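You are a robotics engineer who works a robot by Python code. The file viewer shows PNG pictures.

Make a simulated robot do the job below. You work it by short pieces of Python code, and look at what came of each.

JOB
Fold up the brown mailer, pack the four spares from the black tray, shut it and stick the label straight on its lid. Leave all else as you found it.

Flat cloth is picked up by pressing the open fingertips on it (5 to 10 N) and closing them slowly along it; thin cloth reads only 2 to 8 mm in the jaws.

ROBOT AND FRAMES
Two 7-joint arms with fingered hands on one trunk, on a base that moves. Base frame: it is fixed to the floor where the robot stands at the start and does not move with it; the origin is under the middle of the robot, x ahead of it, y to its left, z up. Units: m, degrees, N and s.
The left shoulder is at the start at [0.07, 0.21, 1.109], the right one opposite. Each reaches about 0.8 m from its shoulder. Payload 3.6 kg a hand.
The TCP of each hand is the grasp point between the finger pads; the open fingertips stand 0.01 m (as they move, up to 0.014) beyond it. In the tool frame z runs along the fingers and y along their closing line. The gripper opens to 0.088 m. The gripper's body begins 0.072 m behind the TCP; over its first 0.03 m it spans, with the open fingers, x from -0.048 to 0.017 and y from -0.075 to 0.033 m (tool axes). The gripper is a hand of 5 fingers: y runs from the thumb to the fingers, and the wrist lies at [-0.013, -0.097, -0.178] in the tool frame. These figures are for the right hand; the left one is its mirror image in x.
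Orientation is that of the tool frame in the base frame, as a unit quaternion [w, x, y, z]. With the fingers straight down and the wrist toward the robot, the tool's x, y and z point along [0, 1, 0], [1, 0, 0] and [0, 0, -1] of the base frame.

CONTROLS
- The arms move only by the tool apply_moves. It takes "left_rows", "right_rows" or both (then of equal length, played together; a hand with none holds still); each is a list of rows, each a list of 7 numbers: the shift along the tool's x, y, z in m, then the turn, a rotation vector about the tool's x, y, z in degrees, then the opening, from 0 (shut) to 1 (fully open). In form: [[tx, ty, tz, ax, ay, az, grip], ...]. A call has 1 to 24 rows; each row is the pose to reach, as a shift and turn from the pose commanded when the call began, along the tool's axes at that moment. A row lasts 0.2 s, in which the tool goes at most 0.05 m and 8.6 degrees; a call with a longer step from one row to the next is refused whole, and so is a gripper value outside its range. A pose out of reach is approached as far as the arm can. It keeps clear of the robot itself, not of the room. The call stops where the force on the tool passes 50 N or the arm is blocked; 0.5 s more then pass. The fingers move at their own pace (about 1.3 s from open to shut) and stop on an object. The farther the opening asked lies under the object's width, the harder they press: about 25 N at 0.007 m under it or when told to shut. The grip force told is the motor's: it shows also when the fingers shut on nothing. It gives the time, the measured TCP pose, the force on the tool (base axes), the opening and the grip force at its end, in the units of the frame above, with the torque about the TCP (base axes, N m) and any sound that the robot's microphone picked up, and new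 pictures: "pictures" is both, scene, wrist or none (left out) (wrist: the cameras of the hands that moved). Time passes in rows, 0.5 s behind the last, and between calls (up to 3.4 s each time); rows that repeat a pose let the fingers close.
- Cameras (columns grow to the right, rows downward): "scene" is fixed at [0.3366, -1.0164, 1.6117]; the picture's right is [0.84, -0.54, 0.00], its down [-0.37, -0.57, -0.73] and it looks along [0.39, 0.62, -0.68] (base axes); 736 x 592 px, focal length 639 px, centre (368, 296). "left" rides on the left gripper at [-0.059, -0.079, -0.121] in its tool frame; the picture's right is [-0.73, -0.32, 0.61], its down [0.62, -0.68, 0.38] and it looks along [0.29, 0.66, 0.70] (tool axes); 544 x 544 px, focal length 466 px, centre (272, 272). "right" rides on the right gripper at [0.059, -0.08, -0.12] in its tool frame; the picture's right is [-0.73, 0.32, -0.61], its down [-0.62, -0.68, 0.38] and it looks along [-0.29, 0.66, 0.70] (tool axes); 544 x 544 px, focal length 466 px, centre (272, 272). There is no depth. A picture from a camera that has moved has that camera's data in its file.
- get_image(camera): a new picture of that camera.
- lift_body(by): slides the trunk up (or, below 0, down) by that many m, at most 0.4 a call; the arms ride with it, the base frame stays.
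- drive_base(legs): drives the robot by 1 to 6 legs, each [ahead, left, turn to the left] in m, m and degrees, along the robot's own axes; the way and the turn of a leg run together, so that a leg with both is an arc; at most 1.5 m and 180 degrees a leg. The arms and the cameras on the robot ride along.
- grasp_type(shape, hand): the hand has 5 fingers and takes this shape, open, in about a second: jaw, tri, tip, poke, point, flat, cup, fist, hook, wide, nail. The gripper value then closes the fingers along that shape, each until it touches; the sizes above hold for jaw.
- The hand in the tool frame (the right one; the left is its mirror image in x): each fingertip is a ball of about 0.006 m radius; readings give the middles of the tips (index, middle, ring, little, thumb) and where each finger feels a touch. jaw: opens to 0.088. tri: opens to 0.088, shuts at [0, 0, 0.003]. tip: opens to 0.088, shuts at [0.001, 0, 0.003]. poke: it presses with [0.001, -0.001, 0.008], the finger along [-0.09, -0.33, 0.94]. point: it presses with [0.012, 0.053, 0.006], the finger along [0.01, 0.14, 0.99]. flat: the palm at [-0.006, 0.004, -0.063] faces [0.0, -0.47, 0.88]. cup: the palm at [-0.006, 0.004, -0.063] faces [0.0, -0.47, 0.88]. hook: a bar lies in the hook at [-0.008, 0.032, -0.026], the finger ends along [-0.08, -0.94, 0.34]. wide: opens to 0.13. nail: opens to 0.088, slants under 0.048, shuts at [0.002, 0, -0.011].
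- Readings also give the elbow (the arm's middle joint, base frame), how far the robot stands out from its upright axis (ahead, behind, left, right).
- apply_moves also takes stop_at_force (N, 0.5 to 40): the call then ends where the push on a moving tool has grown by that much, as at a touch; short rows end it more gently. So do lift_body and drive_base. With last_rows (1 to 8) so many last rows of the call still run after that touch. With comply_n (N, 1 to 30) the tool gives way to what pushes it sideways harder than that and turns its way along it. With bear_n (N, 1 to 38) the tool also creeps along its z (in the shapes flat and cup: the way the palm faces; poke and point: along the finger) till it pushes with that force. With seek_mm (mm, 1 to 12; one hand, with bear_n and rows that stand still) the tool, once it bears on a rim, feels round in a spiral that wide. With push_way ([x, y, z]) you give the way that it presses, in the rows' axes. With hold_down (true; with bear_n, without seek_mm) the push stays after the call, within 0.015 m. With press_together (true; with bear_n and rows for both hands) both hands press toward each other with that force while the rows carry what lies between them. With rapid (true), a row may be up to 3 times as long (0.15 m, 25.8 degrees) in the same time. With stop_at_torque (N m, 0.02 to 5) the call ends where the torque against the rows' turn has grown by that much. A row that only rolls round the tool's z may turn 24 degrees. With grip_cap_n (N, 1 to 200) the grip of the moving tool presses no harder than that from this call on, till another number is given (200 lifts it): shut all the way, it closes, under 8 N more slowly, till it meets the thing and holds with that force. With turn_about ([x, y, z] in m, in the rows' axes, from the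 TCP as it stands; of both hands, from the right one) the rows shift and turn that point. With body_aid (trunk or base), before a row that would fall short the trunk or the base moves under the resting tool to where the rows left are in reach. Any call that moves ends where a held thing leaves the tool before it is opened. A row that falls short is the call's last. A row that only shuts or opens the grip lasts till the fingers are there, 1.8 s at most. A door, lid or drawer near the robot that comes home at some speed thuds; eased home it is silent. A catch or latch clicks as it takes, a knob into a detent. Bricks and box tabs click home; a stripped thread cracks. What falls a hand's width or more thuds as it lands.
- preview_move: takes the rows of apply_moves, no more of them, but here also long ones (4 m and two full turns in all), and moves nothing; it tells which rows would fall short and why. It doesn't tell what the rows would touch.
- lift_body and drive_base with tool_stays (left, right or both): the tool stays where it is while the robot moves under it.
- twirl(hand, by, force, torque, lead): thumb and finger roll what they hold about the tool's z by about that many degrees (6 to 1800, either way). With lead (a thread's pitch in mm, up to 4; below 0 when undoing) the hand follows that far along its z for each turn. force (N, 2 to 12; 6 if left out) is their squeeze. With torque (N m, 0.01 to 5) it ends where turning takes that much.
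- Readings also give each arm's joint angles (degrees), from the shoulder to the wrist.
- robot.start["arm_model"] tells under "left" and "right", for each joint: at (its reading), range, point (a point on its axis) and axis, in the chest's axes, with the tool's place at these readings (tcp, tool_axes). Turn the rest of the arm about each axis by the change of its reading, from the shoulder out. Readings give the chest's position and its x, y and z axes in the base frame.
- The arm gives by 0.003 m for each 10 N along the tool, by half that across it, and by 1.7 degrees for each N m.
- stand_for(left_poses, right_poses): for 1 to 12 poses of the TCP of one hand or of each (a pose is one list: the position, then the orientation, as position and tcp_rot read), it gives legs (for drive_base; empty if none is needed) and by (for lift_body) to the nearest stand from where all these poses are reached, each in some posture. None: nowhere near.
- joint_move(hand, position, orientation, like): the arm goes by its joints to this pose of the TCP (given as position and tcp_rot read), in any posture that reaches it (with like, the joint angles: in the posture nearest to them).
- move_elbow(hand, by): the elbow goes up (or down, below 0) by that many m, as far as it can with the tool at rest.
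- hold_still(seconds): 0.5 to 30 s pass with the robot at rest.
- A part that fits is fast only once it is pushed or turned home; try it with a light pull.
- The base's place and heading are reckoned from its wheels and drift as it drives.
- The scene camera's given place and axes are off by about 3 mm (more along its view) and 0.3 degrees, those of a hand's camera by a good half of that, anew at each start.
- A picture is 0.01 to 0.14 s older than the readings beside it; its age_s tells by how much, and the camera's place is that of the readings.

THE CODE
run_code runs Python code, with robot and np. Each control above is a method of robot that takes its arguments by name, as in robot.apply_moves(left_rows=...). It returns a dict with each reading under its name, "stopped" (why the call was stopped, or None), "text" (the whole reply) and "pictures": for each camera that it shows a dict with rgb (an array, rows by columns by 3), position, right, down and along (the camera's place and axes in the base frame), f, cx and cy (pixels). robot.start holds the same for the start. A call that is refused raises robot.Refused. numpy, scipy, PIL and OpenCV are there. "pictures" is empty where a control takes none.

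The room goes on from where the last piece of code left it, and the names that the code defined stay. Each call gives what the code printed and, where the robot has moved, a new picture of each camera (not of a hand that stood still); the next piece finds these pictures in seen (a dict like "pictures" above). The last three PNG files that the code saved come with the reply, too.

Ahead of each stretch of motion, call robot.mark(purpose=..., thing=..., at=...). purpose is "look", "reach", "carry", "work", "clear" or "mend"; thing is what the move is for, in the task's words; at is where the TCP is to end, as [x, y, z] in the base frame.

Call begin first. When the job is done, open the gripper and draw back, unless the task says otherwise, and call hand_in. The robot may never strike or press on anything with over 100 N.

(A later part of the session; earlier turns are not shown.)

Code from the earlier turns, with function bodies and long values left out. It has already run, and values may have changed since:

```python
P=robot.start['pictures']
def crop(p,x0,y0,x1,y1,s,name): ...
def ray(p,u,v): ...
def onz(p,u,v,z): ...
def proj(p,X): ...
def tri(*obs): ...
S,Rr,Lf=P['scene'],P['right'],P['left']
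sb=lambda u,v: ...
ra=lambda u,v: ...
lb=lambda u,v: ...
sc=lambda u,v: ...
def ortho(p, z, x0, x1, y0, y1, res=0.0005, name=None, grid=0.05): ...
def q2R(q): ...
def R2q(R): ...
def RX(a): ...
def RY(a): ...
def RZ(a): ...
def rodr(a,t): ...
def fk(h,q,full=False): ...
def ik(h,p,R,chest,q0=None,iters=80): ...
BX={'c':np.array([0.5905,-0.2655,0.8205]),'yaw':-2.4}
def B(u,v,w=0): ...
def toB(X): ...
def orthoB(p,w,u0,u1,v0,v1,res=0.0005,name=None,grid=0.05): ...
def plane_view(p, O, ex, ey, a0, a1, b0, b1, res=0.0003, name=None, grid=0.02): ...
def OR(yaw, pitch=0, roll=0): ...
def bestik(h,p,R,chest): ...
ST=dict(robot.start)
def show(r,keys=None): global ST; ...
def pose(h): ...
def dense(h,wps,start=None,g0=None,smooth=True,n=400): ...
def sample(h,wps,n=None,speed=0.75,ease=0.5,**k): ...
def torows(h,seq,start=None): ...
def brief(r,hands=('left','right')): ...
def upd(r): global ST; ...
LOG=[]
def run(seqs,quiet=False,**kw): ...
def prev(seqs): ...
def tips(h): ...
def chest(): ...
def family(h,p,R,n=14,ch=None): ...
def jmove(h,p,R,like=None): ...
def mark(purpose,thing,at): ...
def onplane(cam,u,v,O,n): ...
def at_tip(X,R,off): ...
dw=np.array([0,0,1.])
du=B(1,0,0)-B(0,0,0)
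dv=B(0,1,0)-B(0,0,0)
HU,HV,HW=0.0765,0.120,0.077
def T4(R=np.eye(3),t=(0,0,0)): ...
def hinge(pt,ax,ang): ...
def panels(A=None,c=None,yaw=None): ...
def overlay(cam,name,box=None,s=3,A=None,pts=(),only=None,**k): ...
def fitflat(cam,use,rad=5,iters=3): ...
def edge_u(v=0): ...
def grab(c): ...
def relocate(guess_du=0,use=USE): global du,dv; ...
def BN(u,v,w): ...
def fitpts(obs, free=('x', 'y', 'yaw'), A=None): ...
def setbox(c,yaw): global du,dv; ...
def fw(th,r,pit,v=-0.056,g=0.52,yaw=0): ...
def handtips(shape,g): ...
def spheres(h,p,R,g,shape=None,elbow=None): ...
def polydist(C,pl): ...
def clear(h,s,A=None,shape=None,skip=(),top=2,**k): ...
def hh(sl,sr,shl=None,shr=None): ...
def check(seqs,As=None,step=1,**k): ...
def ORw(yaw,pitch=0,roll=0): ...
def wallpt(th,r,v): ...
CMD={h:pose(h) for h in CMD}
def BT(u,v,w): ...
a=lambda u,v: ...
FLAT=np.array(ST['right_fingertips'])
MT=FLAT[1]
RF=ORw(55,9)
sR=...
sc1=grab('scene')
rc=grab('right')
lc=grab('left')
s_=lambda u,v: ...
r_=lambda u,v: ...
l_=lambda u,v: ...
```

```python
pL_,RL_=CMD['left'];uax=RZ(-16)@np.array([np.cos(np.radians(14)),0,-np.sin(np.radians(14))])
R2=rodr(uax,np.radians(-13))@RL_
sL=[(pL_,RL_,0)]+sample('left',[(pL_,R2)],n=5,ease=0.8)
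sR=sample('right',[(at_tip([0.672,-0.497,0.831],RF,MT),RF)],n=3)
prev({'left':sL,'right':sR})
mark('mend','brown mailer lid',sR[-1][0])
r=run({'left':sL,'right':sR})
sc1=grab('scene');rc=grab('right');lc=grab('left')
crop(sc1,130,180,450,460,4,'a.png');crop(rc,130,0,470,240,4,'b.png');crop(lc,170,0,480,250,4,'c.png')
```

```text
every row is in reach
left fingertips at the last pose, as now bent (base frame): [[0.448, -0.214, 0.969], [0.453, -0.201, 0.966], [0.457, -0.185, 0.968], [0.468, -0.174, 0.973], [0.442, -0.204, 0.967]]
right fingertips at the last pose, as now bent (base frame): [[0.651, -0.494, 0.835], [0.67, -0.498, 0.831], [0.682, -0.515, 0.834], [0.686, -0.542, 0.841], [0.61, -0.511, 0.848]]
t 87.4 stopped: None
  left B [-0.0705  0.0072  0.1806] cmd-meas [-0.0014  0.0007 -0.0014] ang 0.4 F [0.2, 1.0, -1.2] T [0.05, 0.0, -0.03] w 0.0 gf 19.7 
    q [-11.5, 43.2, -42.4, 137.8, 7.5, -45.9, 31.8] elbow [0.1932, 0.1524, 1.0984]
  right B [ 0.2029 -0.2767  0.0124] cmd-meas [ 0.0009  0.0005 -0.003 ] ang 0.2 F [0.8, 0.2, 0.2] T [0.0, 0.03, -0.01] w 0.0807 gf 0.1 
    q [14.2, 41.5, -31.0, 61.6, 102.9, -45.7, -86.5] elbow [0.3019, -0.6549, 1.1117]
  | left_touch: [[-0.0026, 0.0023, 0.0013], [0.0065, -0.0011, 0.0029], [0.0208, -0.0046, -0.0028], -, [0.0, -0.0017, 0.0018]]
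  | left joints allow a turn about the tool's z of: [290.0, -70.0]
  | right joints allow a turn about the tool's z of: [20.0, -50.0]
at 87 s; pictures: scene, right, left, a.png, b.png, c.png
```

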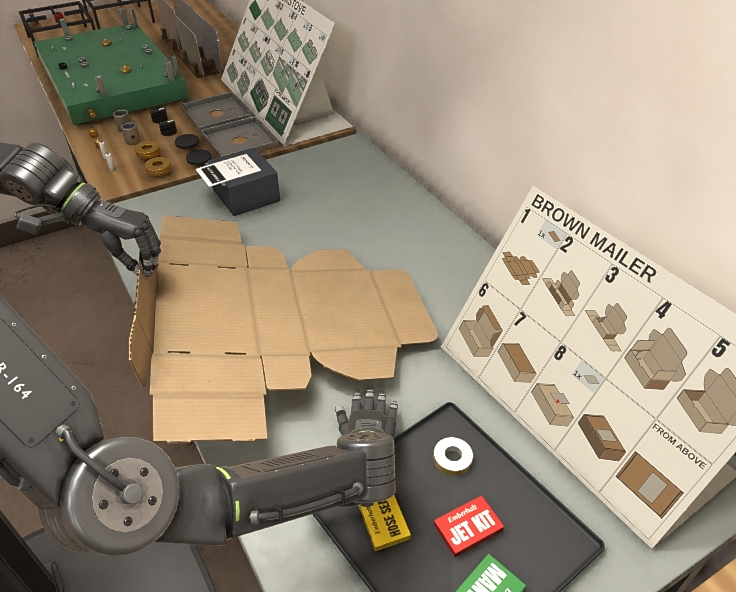

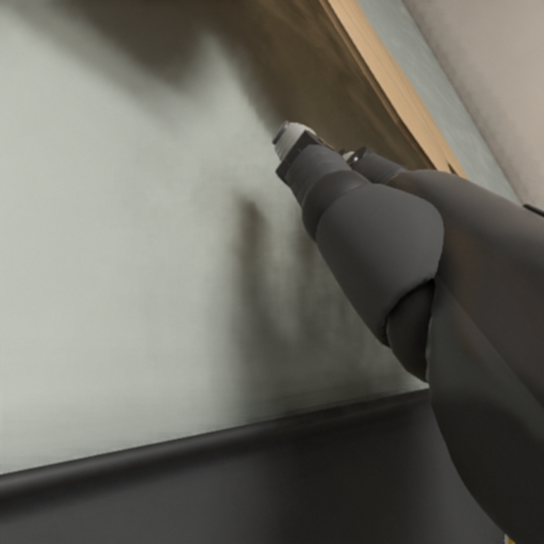

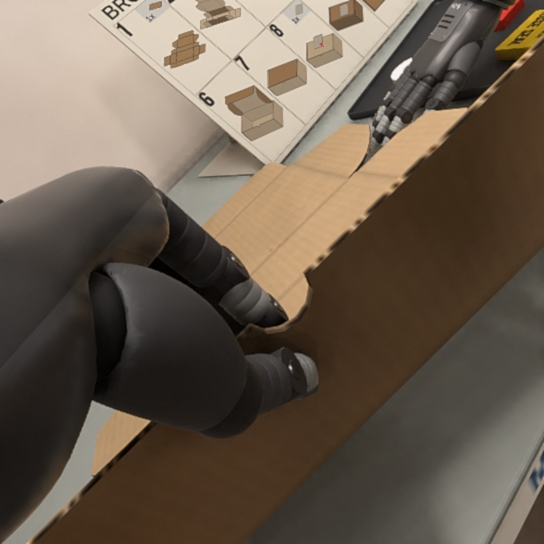

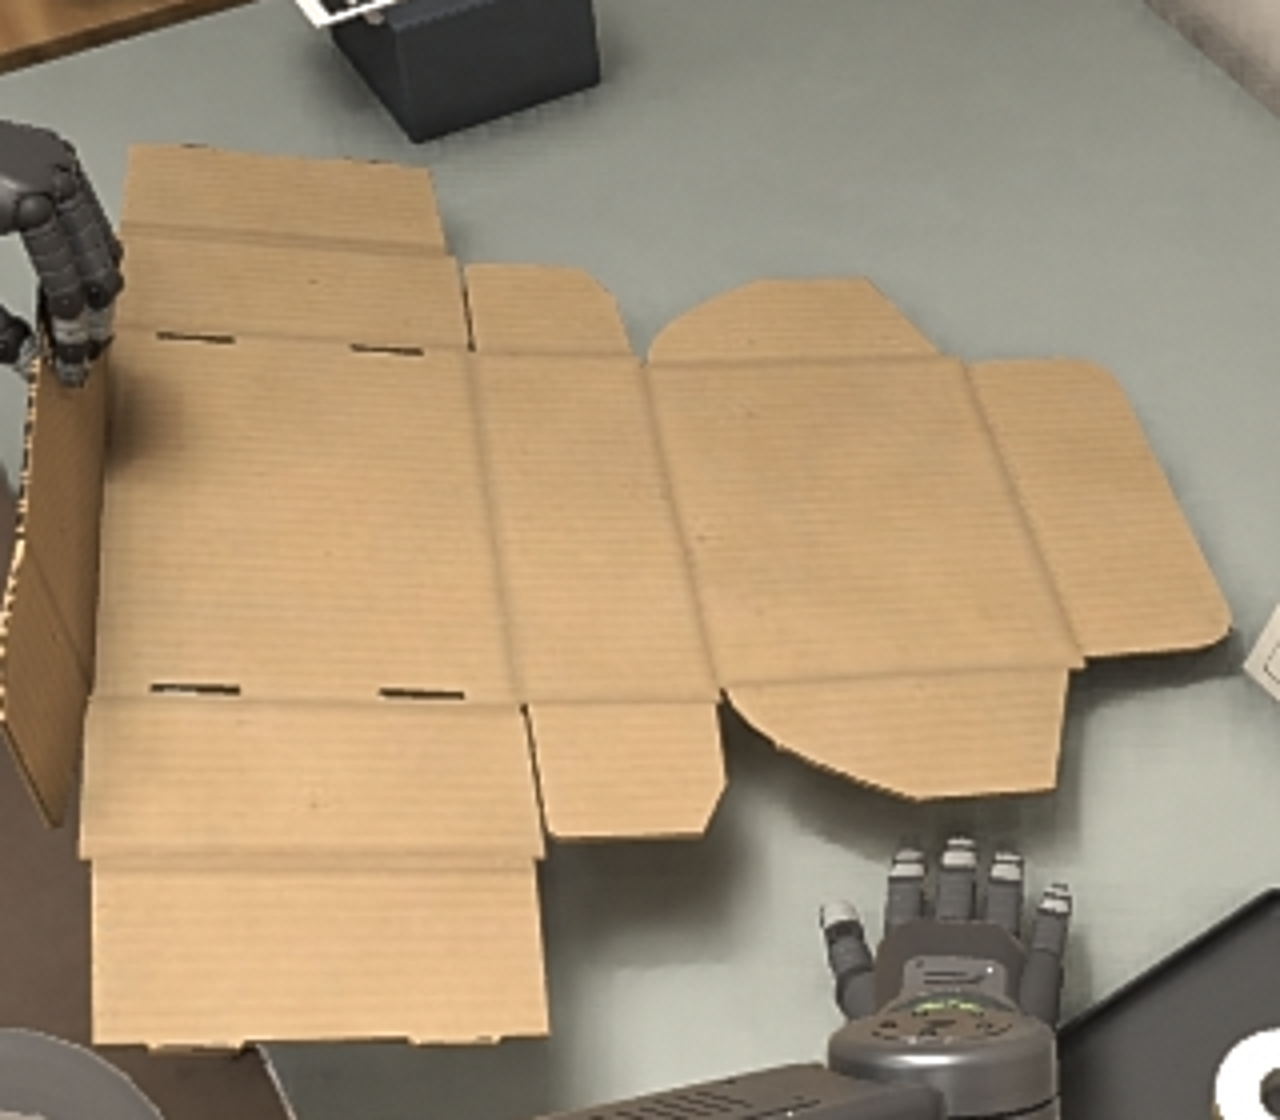

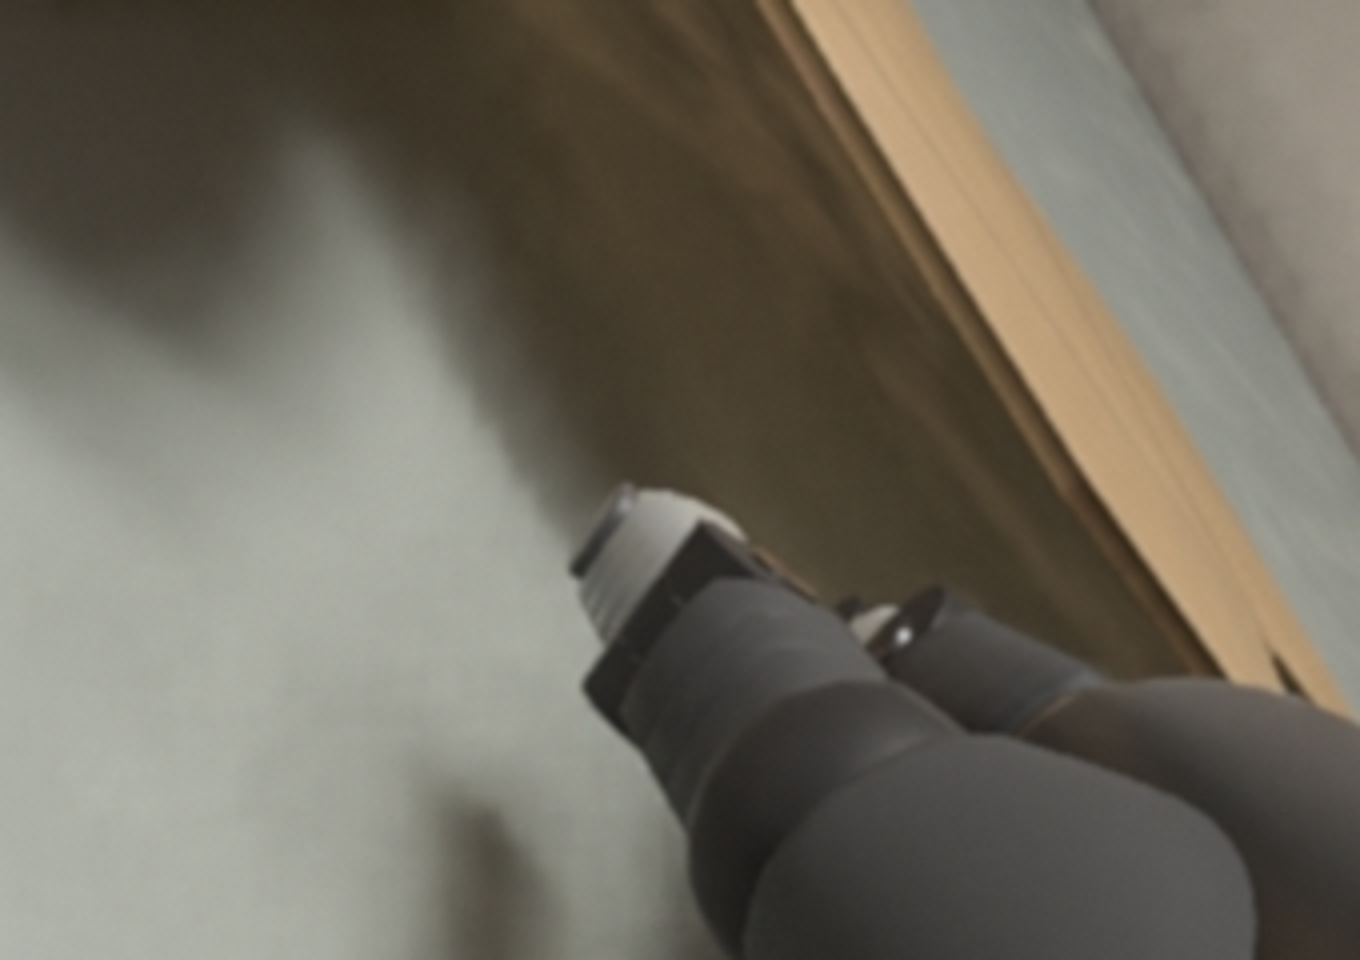

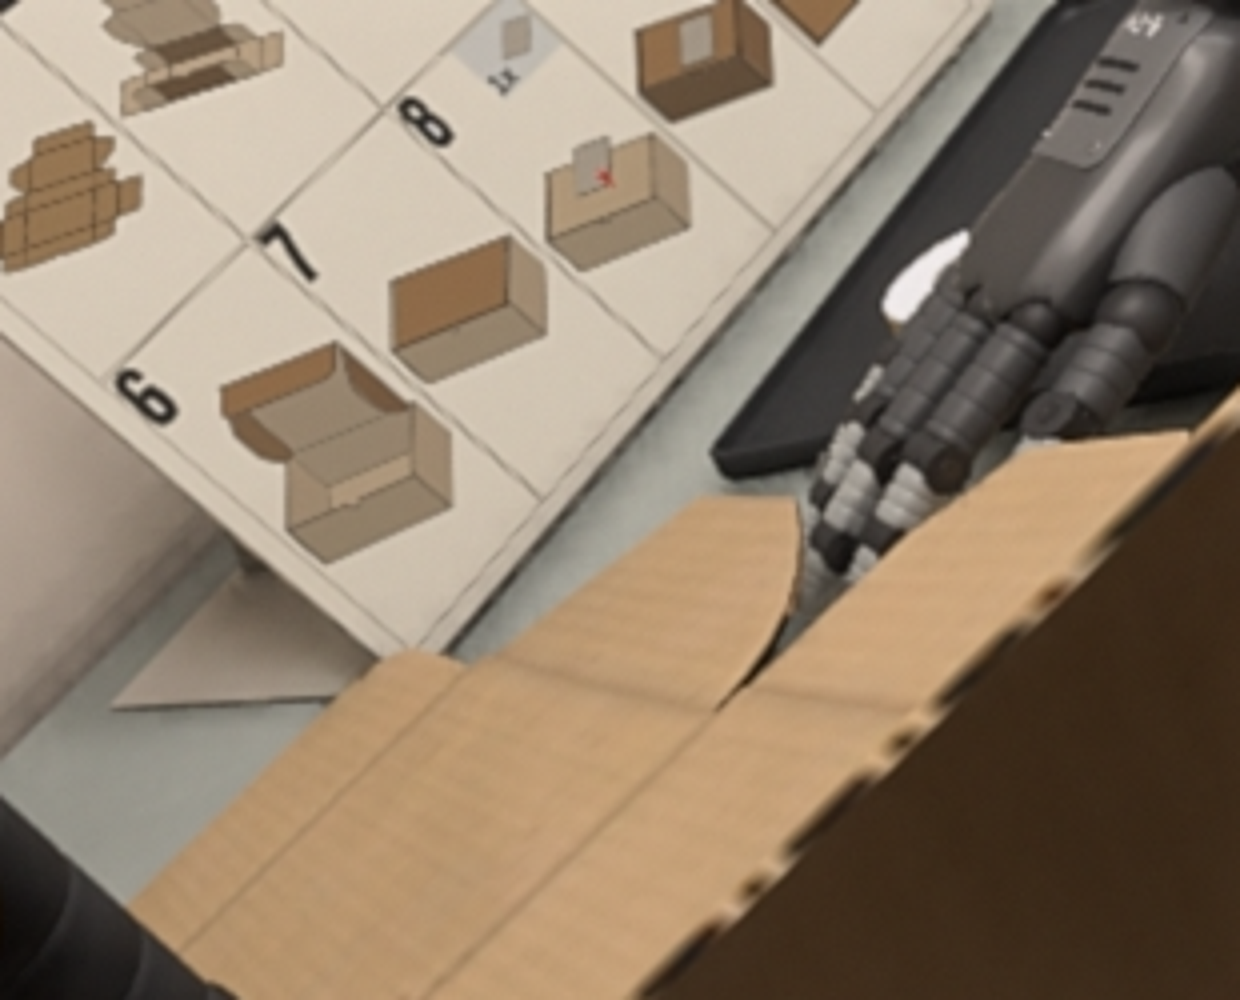

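```python
s_=lambda u,v:(sc1,130+u/4,180+v/4);r_=lambda u,v:(rc,130+u/4,v/4);l_=lambda u,v:(lc,170+u/4,v/4)
for n,o in dict(d4=(s_(916,797),l_(796,497)),d5=(s_(1054,787),l_(698,496)),d0=(s_(723,690),l_(717,708)),d6=(s_(1069,668),l_(497,657)),e2=(s_(703,833),l_(1022,449)),tk0=(s_(1083,657),l_(466,666)),board=((S,441.5,346.5),(P['right'],1258/4,487/4))).items(): print(n,*tri(*o))
```

```text
d4 [ 0.6561 -0.4912  0.8677] [0.0008, 0.0008]
d5 [ 0.7065 -0.5095  0.8596] [0.0007, 0.0007]
d0 [ 0.6203 -0.4079  0.8716] [0.0002, 0.0002]
d6 [ 0.7509 -0.4554  0.85  ] [0.0009, 0.0009]
e2 [ 0.5761 -0.4746  0.8836] [0.0002, 0.0002]
tk0 [ 0.7605 -0.4521  0.8495] [0.0002, 0.0002]
board [ 0.8285 -0.4745  0.8221] [0.0015, 0.0015]
at 87 s; pictures: none, as the robot has not moved
```

```python
sR=sample('right',[(at_tip([0.689,-0.450,0.8305],RF,MT),RF)],n=3,ease=0.8)
mark('reach','brown mailer lid',sR[-1][0])
pL_,RL_=CMD['left']
cT=np.array([0.528,-0.225,0.8205]);yT=-18
pD=BT(-0.093,0.007,0.0555);RDn=ORw(yT-7,16)
sL=[(pL_,RL_,0)]*3+sample('left',[(pD,RDn)],n=9,ease=0.8)
sR+=sample('right',[(at_tip([0.712,-0.423,0.8295],RF,MT),RF)],n=9,ease=0.8,start=sR[-1][:2])
prev({'left':sL,'right':sR})
r=run({'left':sL,'right':sR})
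setbox(cT,yT);BX['piv']=-HU
overlay(grab('scene'),'a.png',(100,180,480,490),3,A={'tilt':6})
```

```text
every row is in reach
left fingertips at the last pose, as now bent (base frame): [[0.446, -0.194, 0.875], [0.448, -0.184, 0.875], [0.451, -0.169, 0.878], [0.455, -0.157, 0.887], [0.437, -0.189, 0.873]]
right fingertips at the last pose, as now bent (base frame): [[0.691, -0.42, 0.833], [0.712, -0.423, 0.831], [0.722, -0.441, 0.832], [0.726, -0.468, 0.839], [0.65, -0.437, 0.847]]
t 90.4 stopped: None
  left B [-0.082   0.0189  0.0864] cmd-meas [ 0.0001  0.0008 -0.0008] ang 0.3 F [-0.2, 0.7, 0.1] T [-0.05, -0.04, 0.06] w 0.0 gf 19.9 
    q [-26.1, 28.4, -38.6, 122.1, -25.5, -36.9, 36.7] elbow [0.1144, 0.0874, 1.0774]
  right B [ 0.2162 -0.193   0.0104] cmd-meas [ 0.0011 -0.0003 -0.0025] ang 0.2 F [0.6, -0.2, 0.6] T [-0.05, 0.01, -0.01] w 0.0807 gf 0.1 
    q [21.2, 33.6, -36.8, 59.6, 93.7, -41.8, -77.0] elbow [0.3365, -0.618, 1.0997]
  | left_touch: [[-0.0074, 0.0018, 0.0031], [0.0091, -0.0017, 0.0039], [0.0207, -0.0051, -0.0015], -, [-0.0003, -0.004, 0.0017]]
  | right_touch: [-, [-0.0095, 0.0849, -0.0333], -, -, -]
  | left joints allow a turn about the tool's z of: [250.0, -40.0]
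  | right joints allow a turn about the tool's z of: [20.0, -40.0]
at 90 s; pictures: scene, right, left, a.png
```

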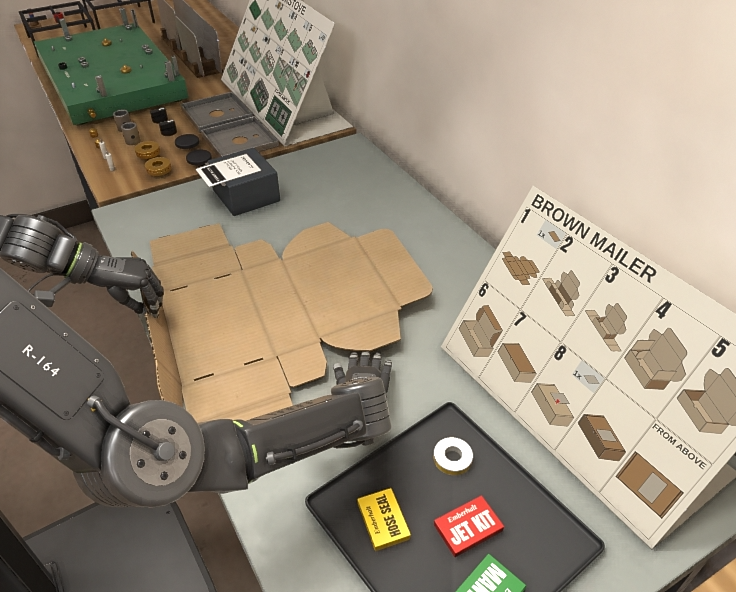

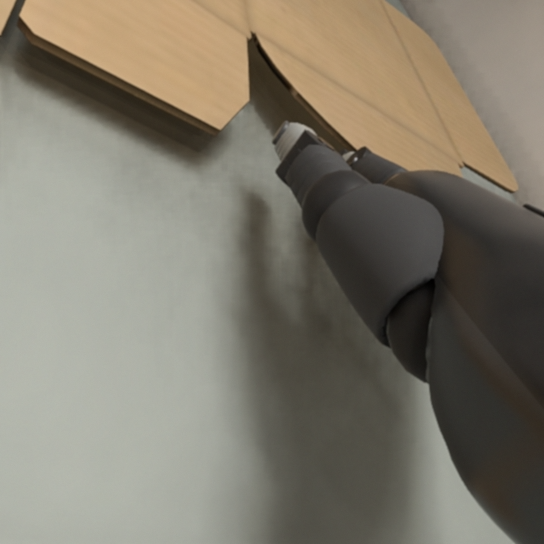

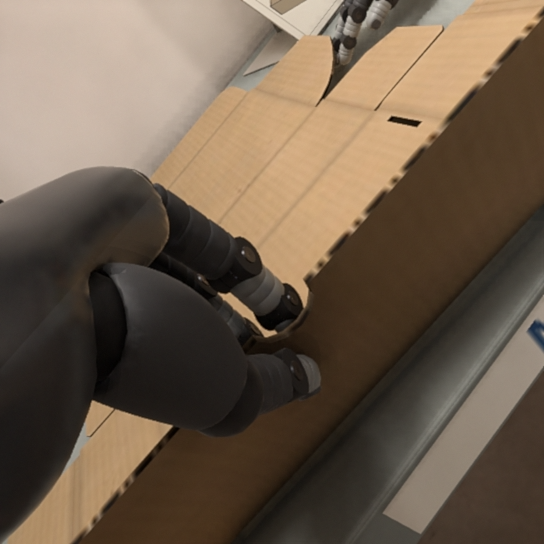

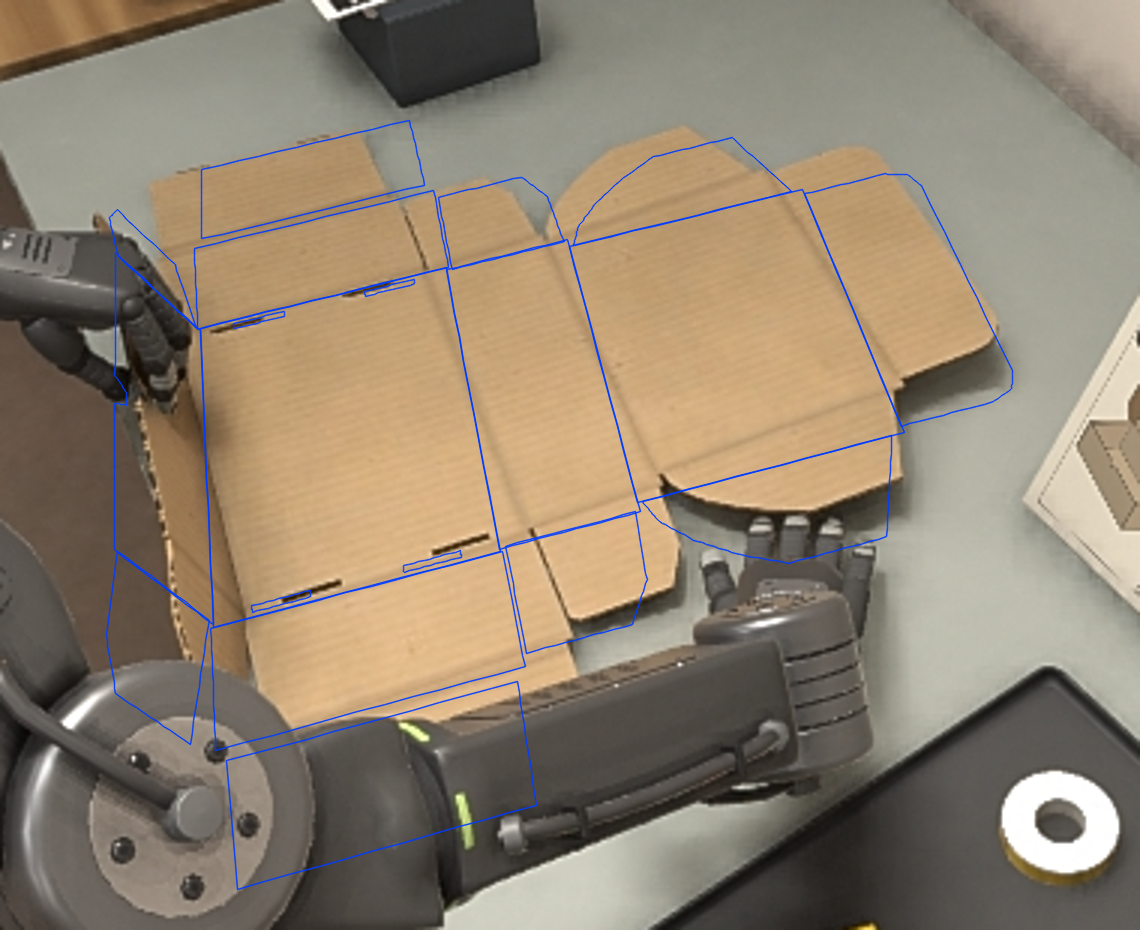

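```python
sc1=grab('scene');rc=grab('right');lc=grab('left');a=lambda u,v:(100+u/3,180+v/3)
obs=[(sc1,'iL',1,*a(149,183)),(sc1,'iL',2,*a(363,134)),(sc1,'dR',5,*a(901,478)),(sc1,'dL',5,*a(686,126)),(sc1,'eBR',2,*a(675,590)),(sc1,'dR',0,*a(661,474)),(sc1,'tuck',0,*a(901,381)),(sc1,'eBR',0,*a(532,530)),(rc,'eBR',2,221,130),(rc,'eBR',3,249,99),(rc,'dR',0,253,33),(rc,'eBR',1,18,22),(lc,'eBR',2,396,27),(lc,'dR',0,317,106),(lc,'eBR',0,376,110),(lc,'dR',5,302,37),(lc,'dR',4,330,37)]
A1,c1,y1=fitpts(obs,('x','y','z','yaw','tilt','back','lid','dR'),{'tilt':5})
Pn=panels(A1,c1,y1)
for n in('base','dR','iR'):print(n,Pn[n])
print(tips('right'))
overlay(sc1,'a.png',(100,180,480,490),3,A=A1,c=c1,yaw=y1);overlay(rc,'b.png',None,2,A=A1,c=c1,yaw=y1);overlay(lc,'c.png',None,2,A=A1,c=c1,yaw=y1)
```

```text
{'x': np.float64(0.5285), 'y': np.float64(-0.2213), 'z': np.float64(0.8211), 'yaw': np.float64(-10.4934), 'tilt': np.float64(4.1485), 'back': np.float64(-1.5296), 'lid': np.float64(2.2129), 'dR': np.float64(5.4562)} res [-1.4  0.7 -3.2 -3.1  0.3  0.7 -1.1 -0.6 -1.8  0.5 -1.1  0.5 -1.   1.  -1.  -1.3 -0.9  1.5  0.4  0.8  2.7 -2.5  0.2  0.5  3.4  1.7 -0.1  1.1 -4.3  1.5  2.9
 -1.5  0.2 -1.6]
base [[ 0.4314 -0.3253  0.8211]
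 [ 0.5814 -0.3531  0.8322]
 [ 0.6251 -0.1172  0.8322]
 [ 0.4751 -0.0894  0.8211]]
dR [[ 0.6612 -0.3588  0.8359]
 [ 0.6638 -0.3765  0.8381]
 [ 0.6749 -0.3977  0.8411]
 [ 0.6921 -0.4192  0.8446]
 [ 0.712  -0.437   0.8479]
 [ 0.7639 -0.4466  0.8523]
 [ 0.7993 -0.3843  0.8478]]
iR [[ 0.419  -0.4115  0.8214]
 [ 0.4075 -0.4847  0.8215]
 [ 0.5467 -0.5104  0.8318]
 [ 0.5622 -0.438   0.832 ]]
[[ 0.6908 -0.4194  0.8335]
 [ 0.7111 -0.4233  0.8308]
 [ 0.7227 -0.4403  0.8334]
 [ 0.725  -0.4665  0.8395]
 [ 0.6497 -0.4353  0.8473]]
at 90 s; pictures: a.png, b.png, c.png
```

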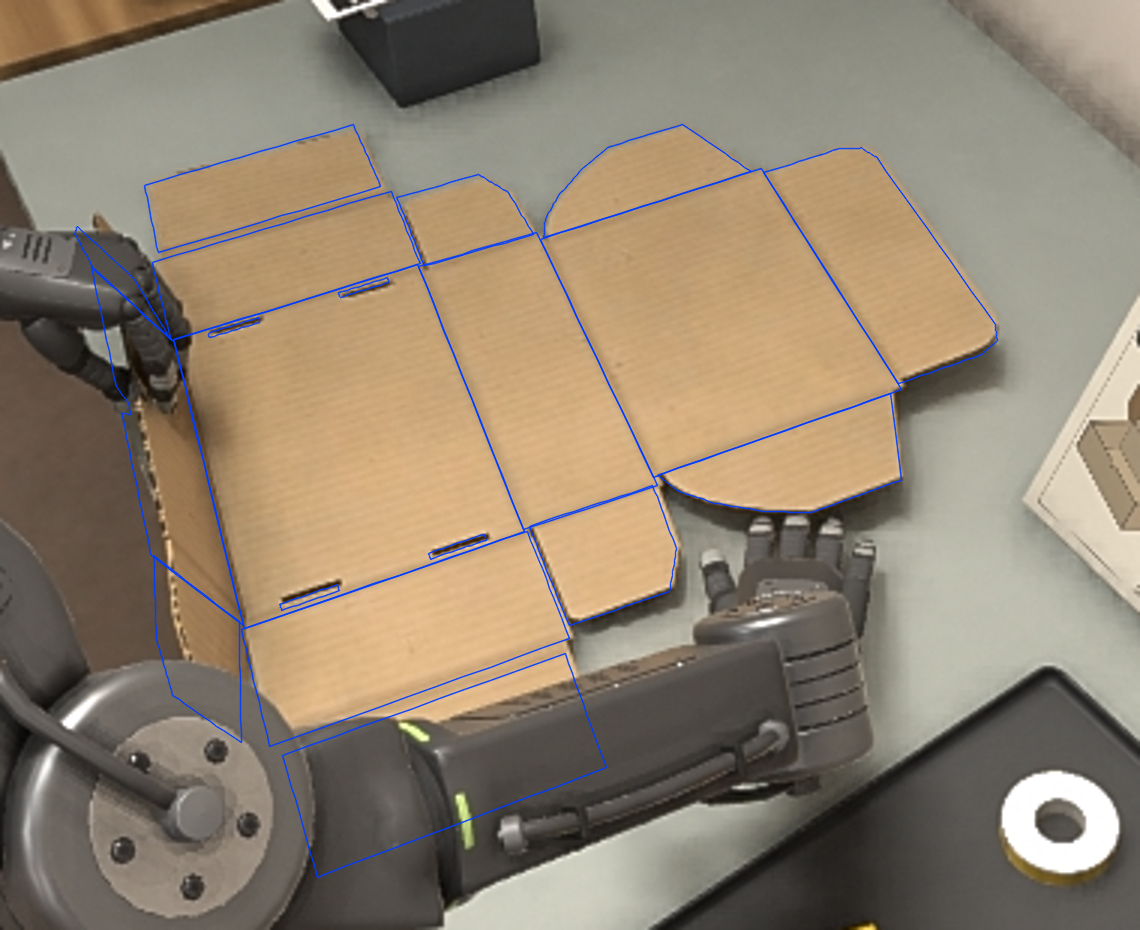

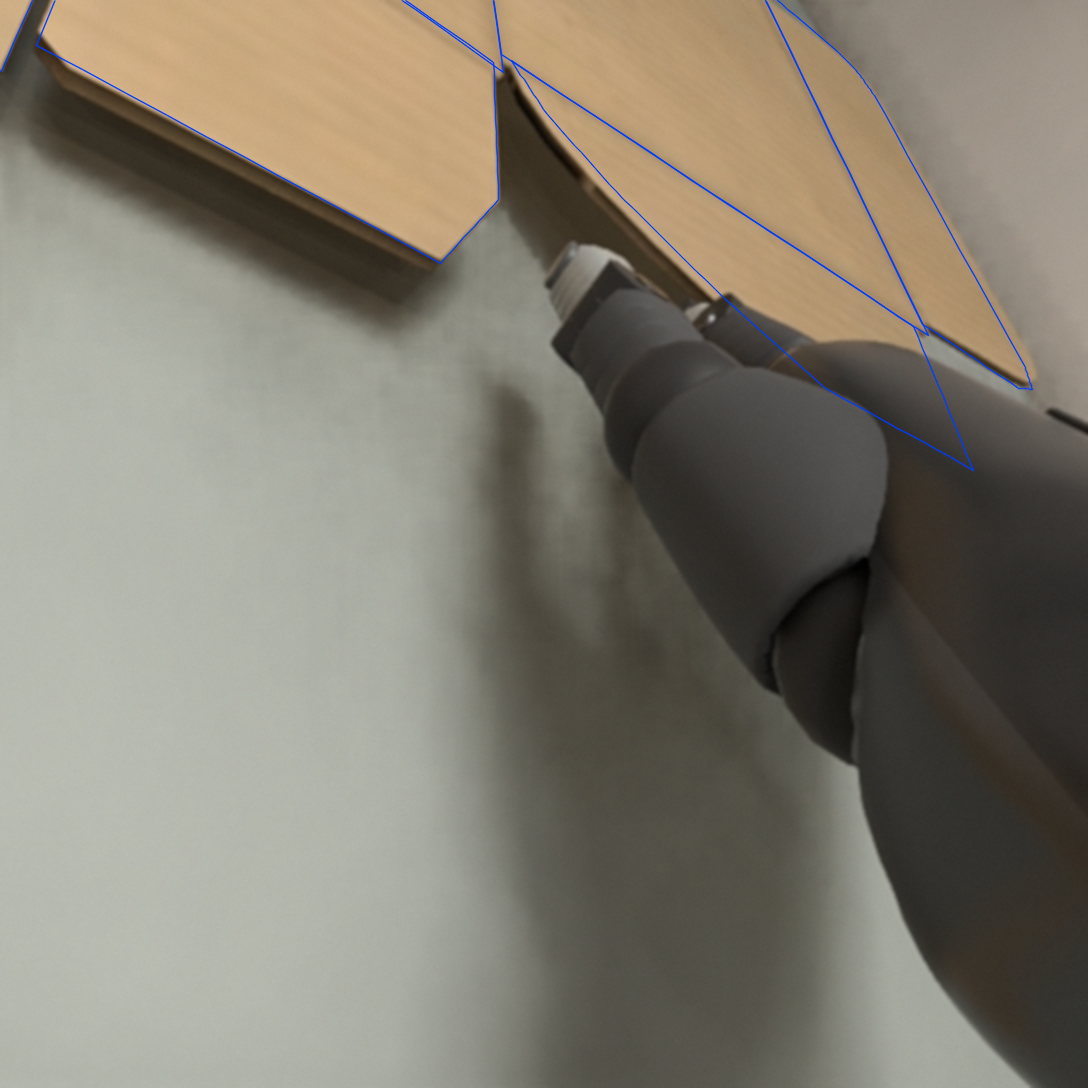

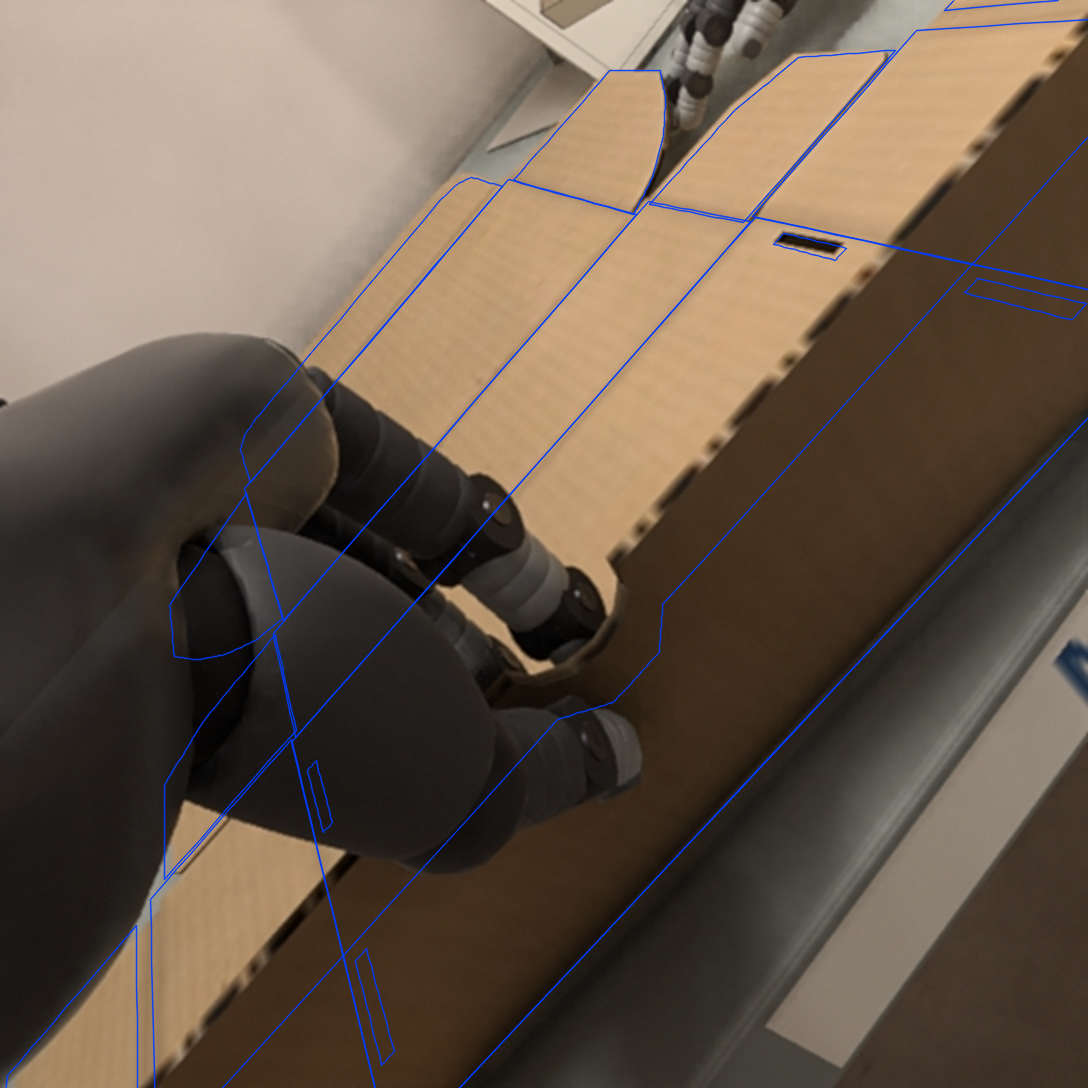

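```python
pL_,RL_=CMD['left']
sL=sample('left',[(pL_+np.array([-0.03,0.0,0.0]),RZ(-8)@RL_)],n=6,ease=0.8)
sR=sample('right',[(at_tip([0.697,-0.408,0.8285],RF,MT),RF)],n=6,ease=0.8)
prev({'left':sL,'right':sR})
mark('carry','brown mailer',sL[-1][0])
r=run({'left':sL,'right':sR})
sc1=grab('scene');overlay(sc1,'a.png',(100,180,480,490),3,A=A1,c=c1+[-0.03,-0.005,0],yaw=-13.5)
```

```text
every row is in reach
left fingertips at the last pose, as now bent (base frame): [[0.412, -0.2, 0.875], [0.42, -0.183, 0.874], [0.423, -0.171, 0.878], [0.43, -0.159, 0.887], [0.407, -0.188, 0.873]]
right fingertips at the last pose, as now bent (base frame): [[0.676, -0.405, 0.832], [0.696, -0.409, 0.829], [0.708, -0.426, 0.831], [0.711, -0.453, 0.838], [0.635, -0.421, 0.845]]
t 92.4 stopped: None
  left B [-0.1207 -0.0025  0.0562] cmd-meas [-0.0007  0.0005 -0.0007] ang 0.2 F [-0.4, 0.3, 0.2] T [0.01, -0.02, 0.09] w 0.0 gf 19.5 
    q [-27.4, 34.7, -41.1, 124.1, -23.0, -32.7, 34.6] elbow [0.1184, 0.1166, 1.0966]
  right B [ 0.1824 -0.2028 -0.0224] cmd-meas [ 0.0019  0.001  -0.0008] ang 0.2 F [0.2, -0.1, -0.7] T [0.04, 0.02, -0.02] w 0.0807 gf 0.0 
    q [18.4, 34.7, -37.8, 65.0, 91.3, -39.1, -72.9] elbow [0.3214, -0.6226, 1.0945]
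  | left_touch: [[-0.003, 0.0031, 0.0026], [0.0098, -0.0015, 0.0042], [0.0207, -0.0062, -0.0025], -, [0.0015, -0.0034, 0.0019]]
  | left joints allow a turn about the tool's z of: [240.0, -40.0]
  | right joints allow a turn about the tool's z of: [20.0, -60.0]
at 92 s; pictures: scene, right, left, a.png
```

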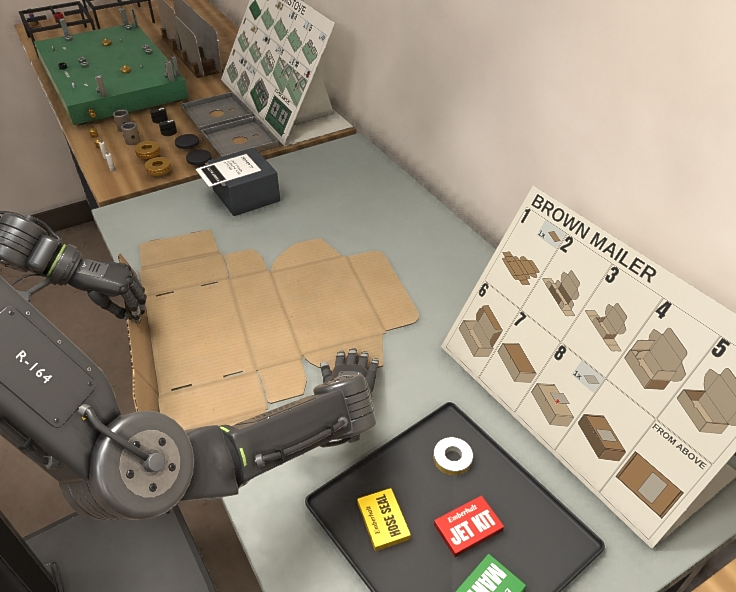

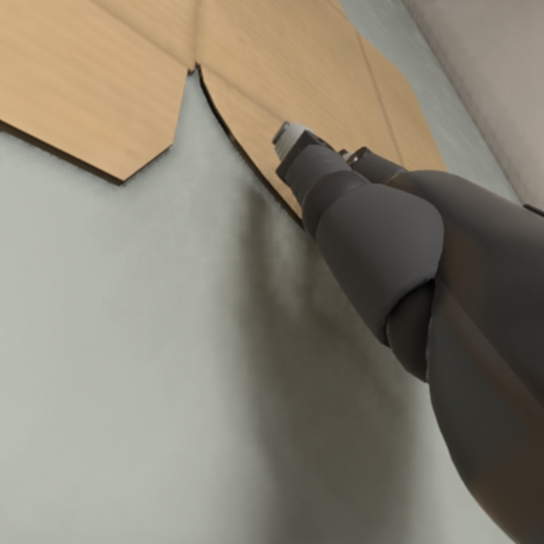

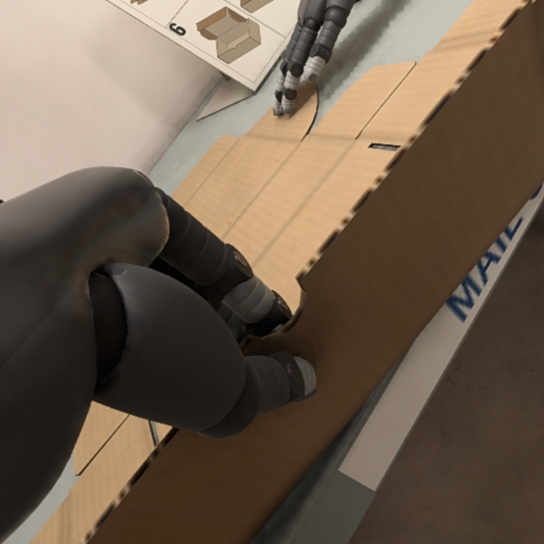

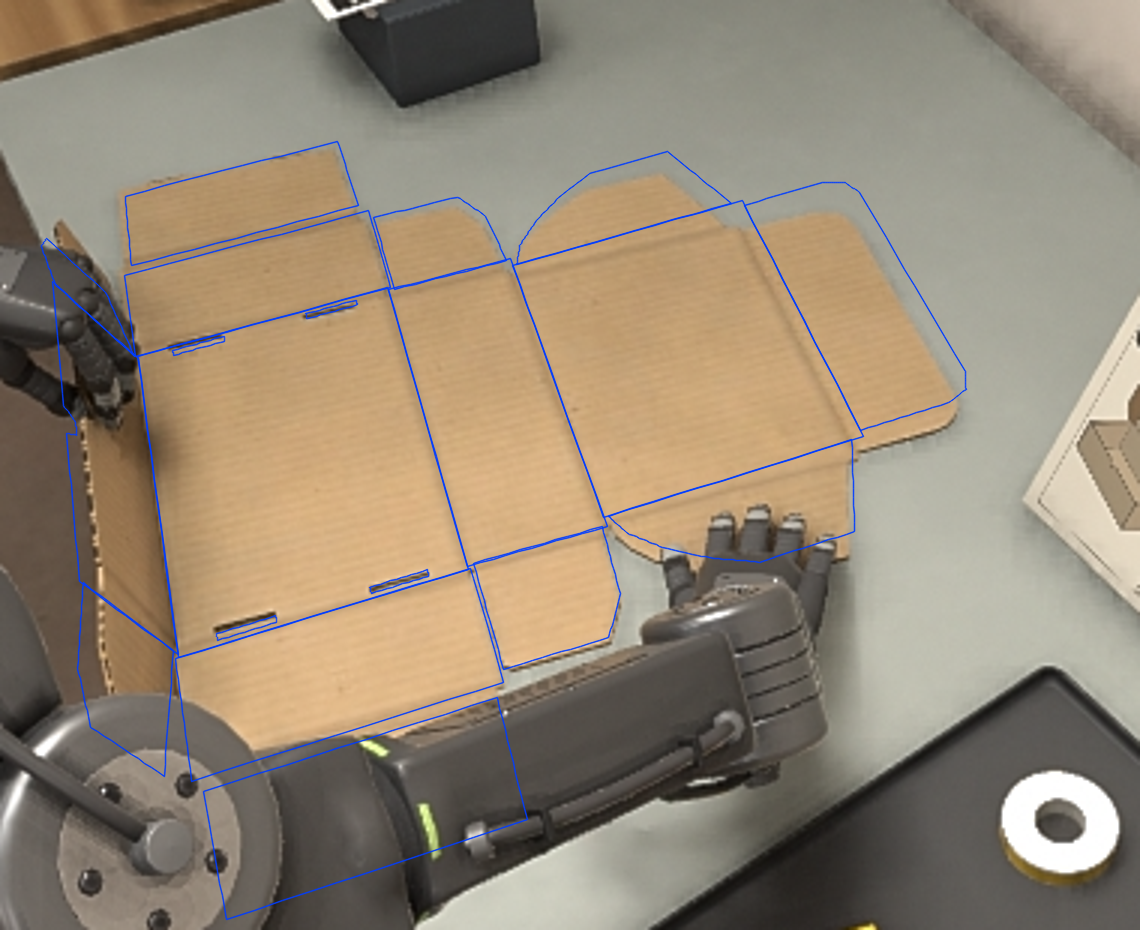

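```python
setbox([0.499,-0.225,0.8205],-14)
sc1=relocate([0],{'tuck':[0,3,6],'dL':[3,4,5],'eBR':[1,3],'eBL':[1,3],'iL':[0,1,2]})
pL_,RL_=CMD['left']
R2=rodr(du,np.radians(-10))@RL_@RX(7)
p2=pL_+dw*0.08+np.array([0.014,0.004,0])
RF2=ORw(BX['yaw']+72,18)
pR,RR_=CMD['right']
sR=sample('right',[(pR+dw*0.012-dv*0.03,None),(at_tip(B(0.245,-0.215,0.027),RF2,MT),RF2)],n=5)
sL=[(pL_,RL_,0)]*3+sample('left',[(p2,R2)],n=7,ease=0.8)
check({'right':sR});prev({'left':sL,'right':sR})
```

```text
(array([  0.4997,  -0.2192, -12.9162]), np.int64(104), np.float64(0.2756199721280278))
edge u -0.07754612217552369 left [-0.0904  0.0091  0.0562]
0 ('r', [(8, 'dR', 'f1'), (11, 'table', 'f1')]) hh (298, 'f0', 'th')
1 ('r', [(13, 'dR', 'f1'), (16, 'table', 'f1')]) hh (308, 'f0', 'th')
2 ('r', [(20, 'dR', 'f1'), (21, 'table', 'f1')]) hh (323, 'f0', 'th')
3 ('r', [(23, 'table', 'f1'), (30, 'dR', 'f1')]) hh (337, 'f0', 'th')
4 ('r', [(23, 'table', 'f1'), (37, 'dR', 'f1')]) hh (348, 'f0', 'th')
every row is in reach
left fingertips at the last pose, as now bent (base frame): [[0.429, -0.192, 0.955], [0.433, -0.18, 0.953], [0.436, -0.166, 0.955], [0.445, -0.154, 0.961], [0.422, -0.183, 0.953]]
right fingertips at the last pose, as now bent (base frame): [[0.668, -0.483, 0.85], [0.689, -0.485, 0.848], [0.701, -0.501, 0.849], [0.706, -0.528, 0.853], [0.628, -0.503, 0.857]]
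at 92 s; pictures: scene
```

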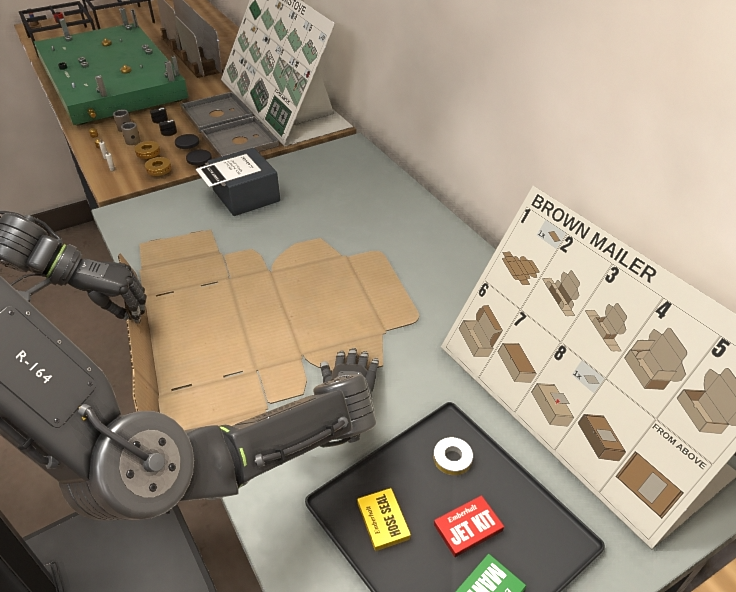

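```python
mark('mend','brown mailer',p2)
r=run({'left':sL,'right':sR})
sc1=grab('scene');rc=grab('right');lc=grab('left')
crop(sc1,130,180,450,460,4,'a.png');crop(rc,130,0,470,240,4,'b.png');crop(lc,170,0,480,250,4,'c.png')
```

```text
t 95.1 stopped: None
  left B [-0.0784  0.0171  0.1361] cmd-meas [-0.0002 -0.0006 -0.0006] ang 0.4 F [0.6, -0.5, -0.1] T [0.04, 0.0, 0.02] w 0.0 gf 20.4 
    q [-18.6, 44.4, -40.9, 139.6, 0.0, -46.8, 34.4] elbow [0.1667, 0.1605, 1.1107]
  right B [ 0.2116 -0.2886 -0.0163] cmd-meas [ 0.0006  0.0003 -0.0009] ang 0.2 F [0.0, -0.5, -0.1] T [-0.01, 0.01, 0.0] w 0.0807 gf 0.0 
    q [20.3, 34.2, -26.4, 46.2, 110.9, -56.1, -103.8] elbow [0.3349, -0.6236, 1.1053]
  | left_touch: [[-0.0065, 0.0023, 0.0032], [0.009, -0.0022, 0.0037], [0.0211, -0.0058, -0.001], -, [0.0013, -0.0027, 0.0018]]
  | left joints allow a turn about the tool's z of: [280.0, -70.0]
  | right joints allow a turn about the tool's z of: [40.0, -20.0]
at 95 s; pictures: scene, right, left, a.png, b.png, c.png
```

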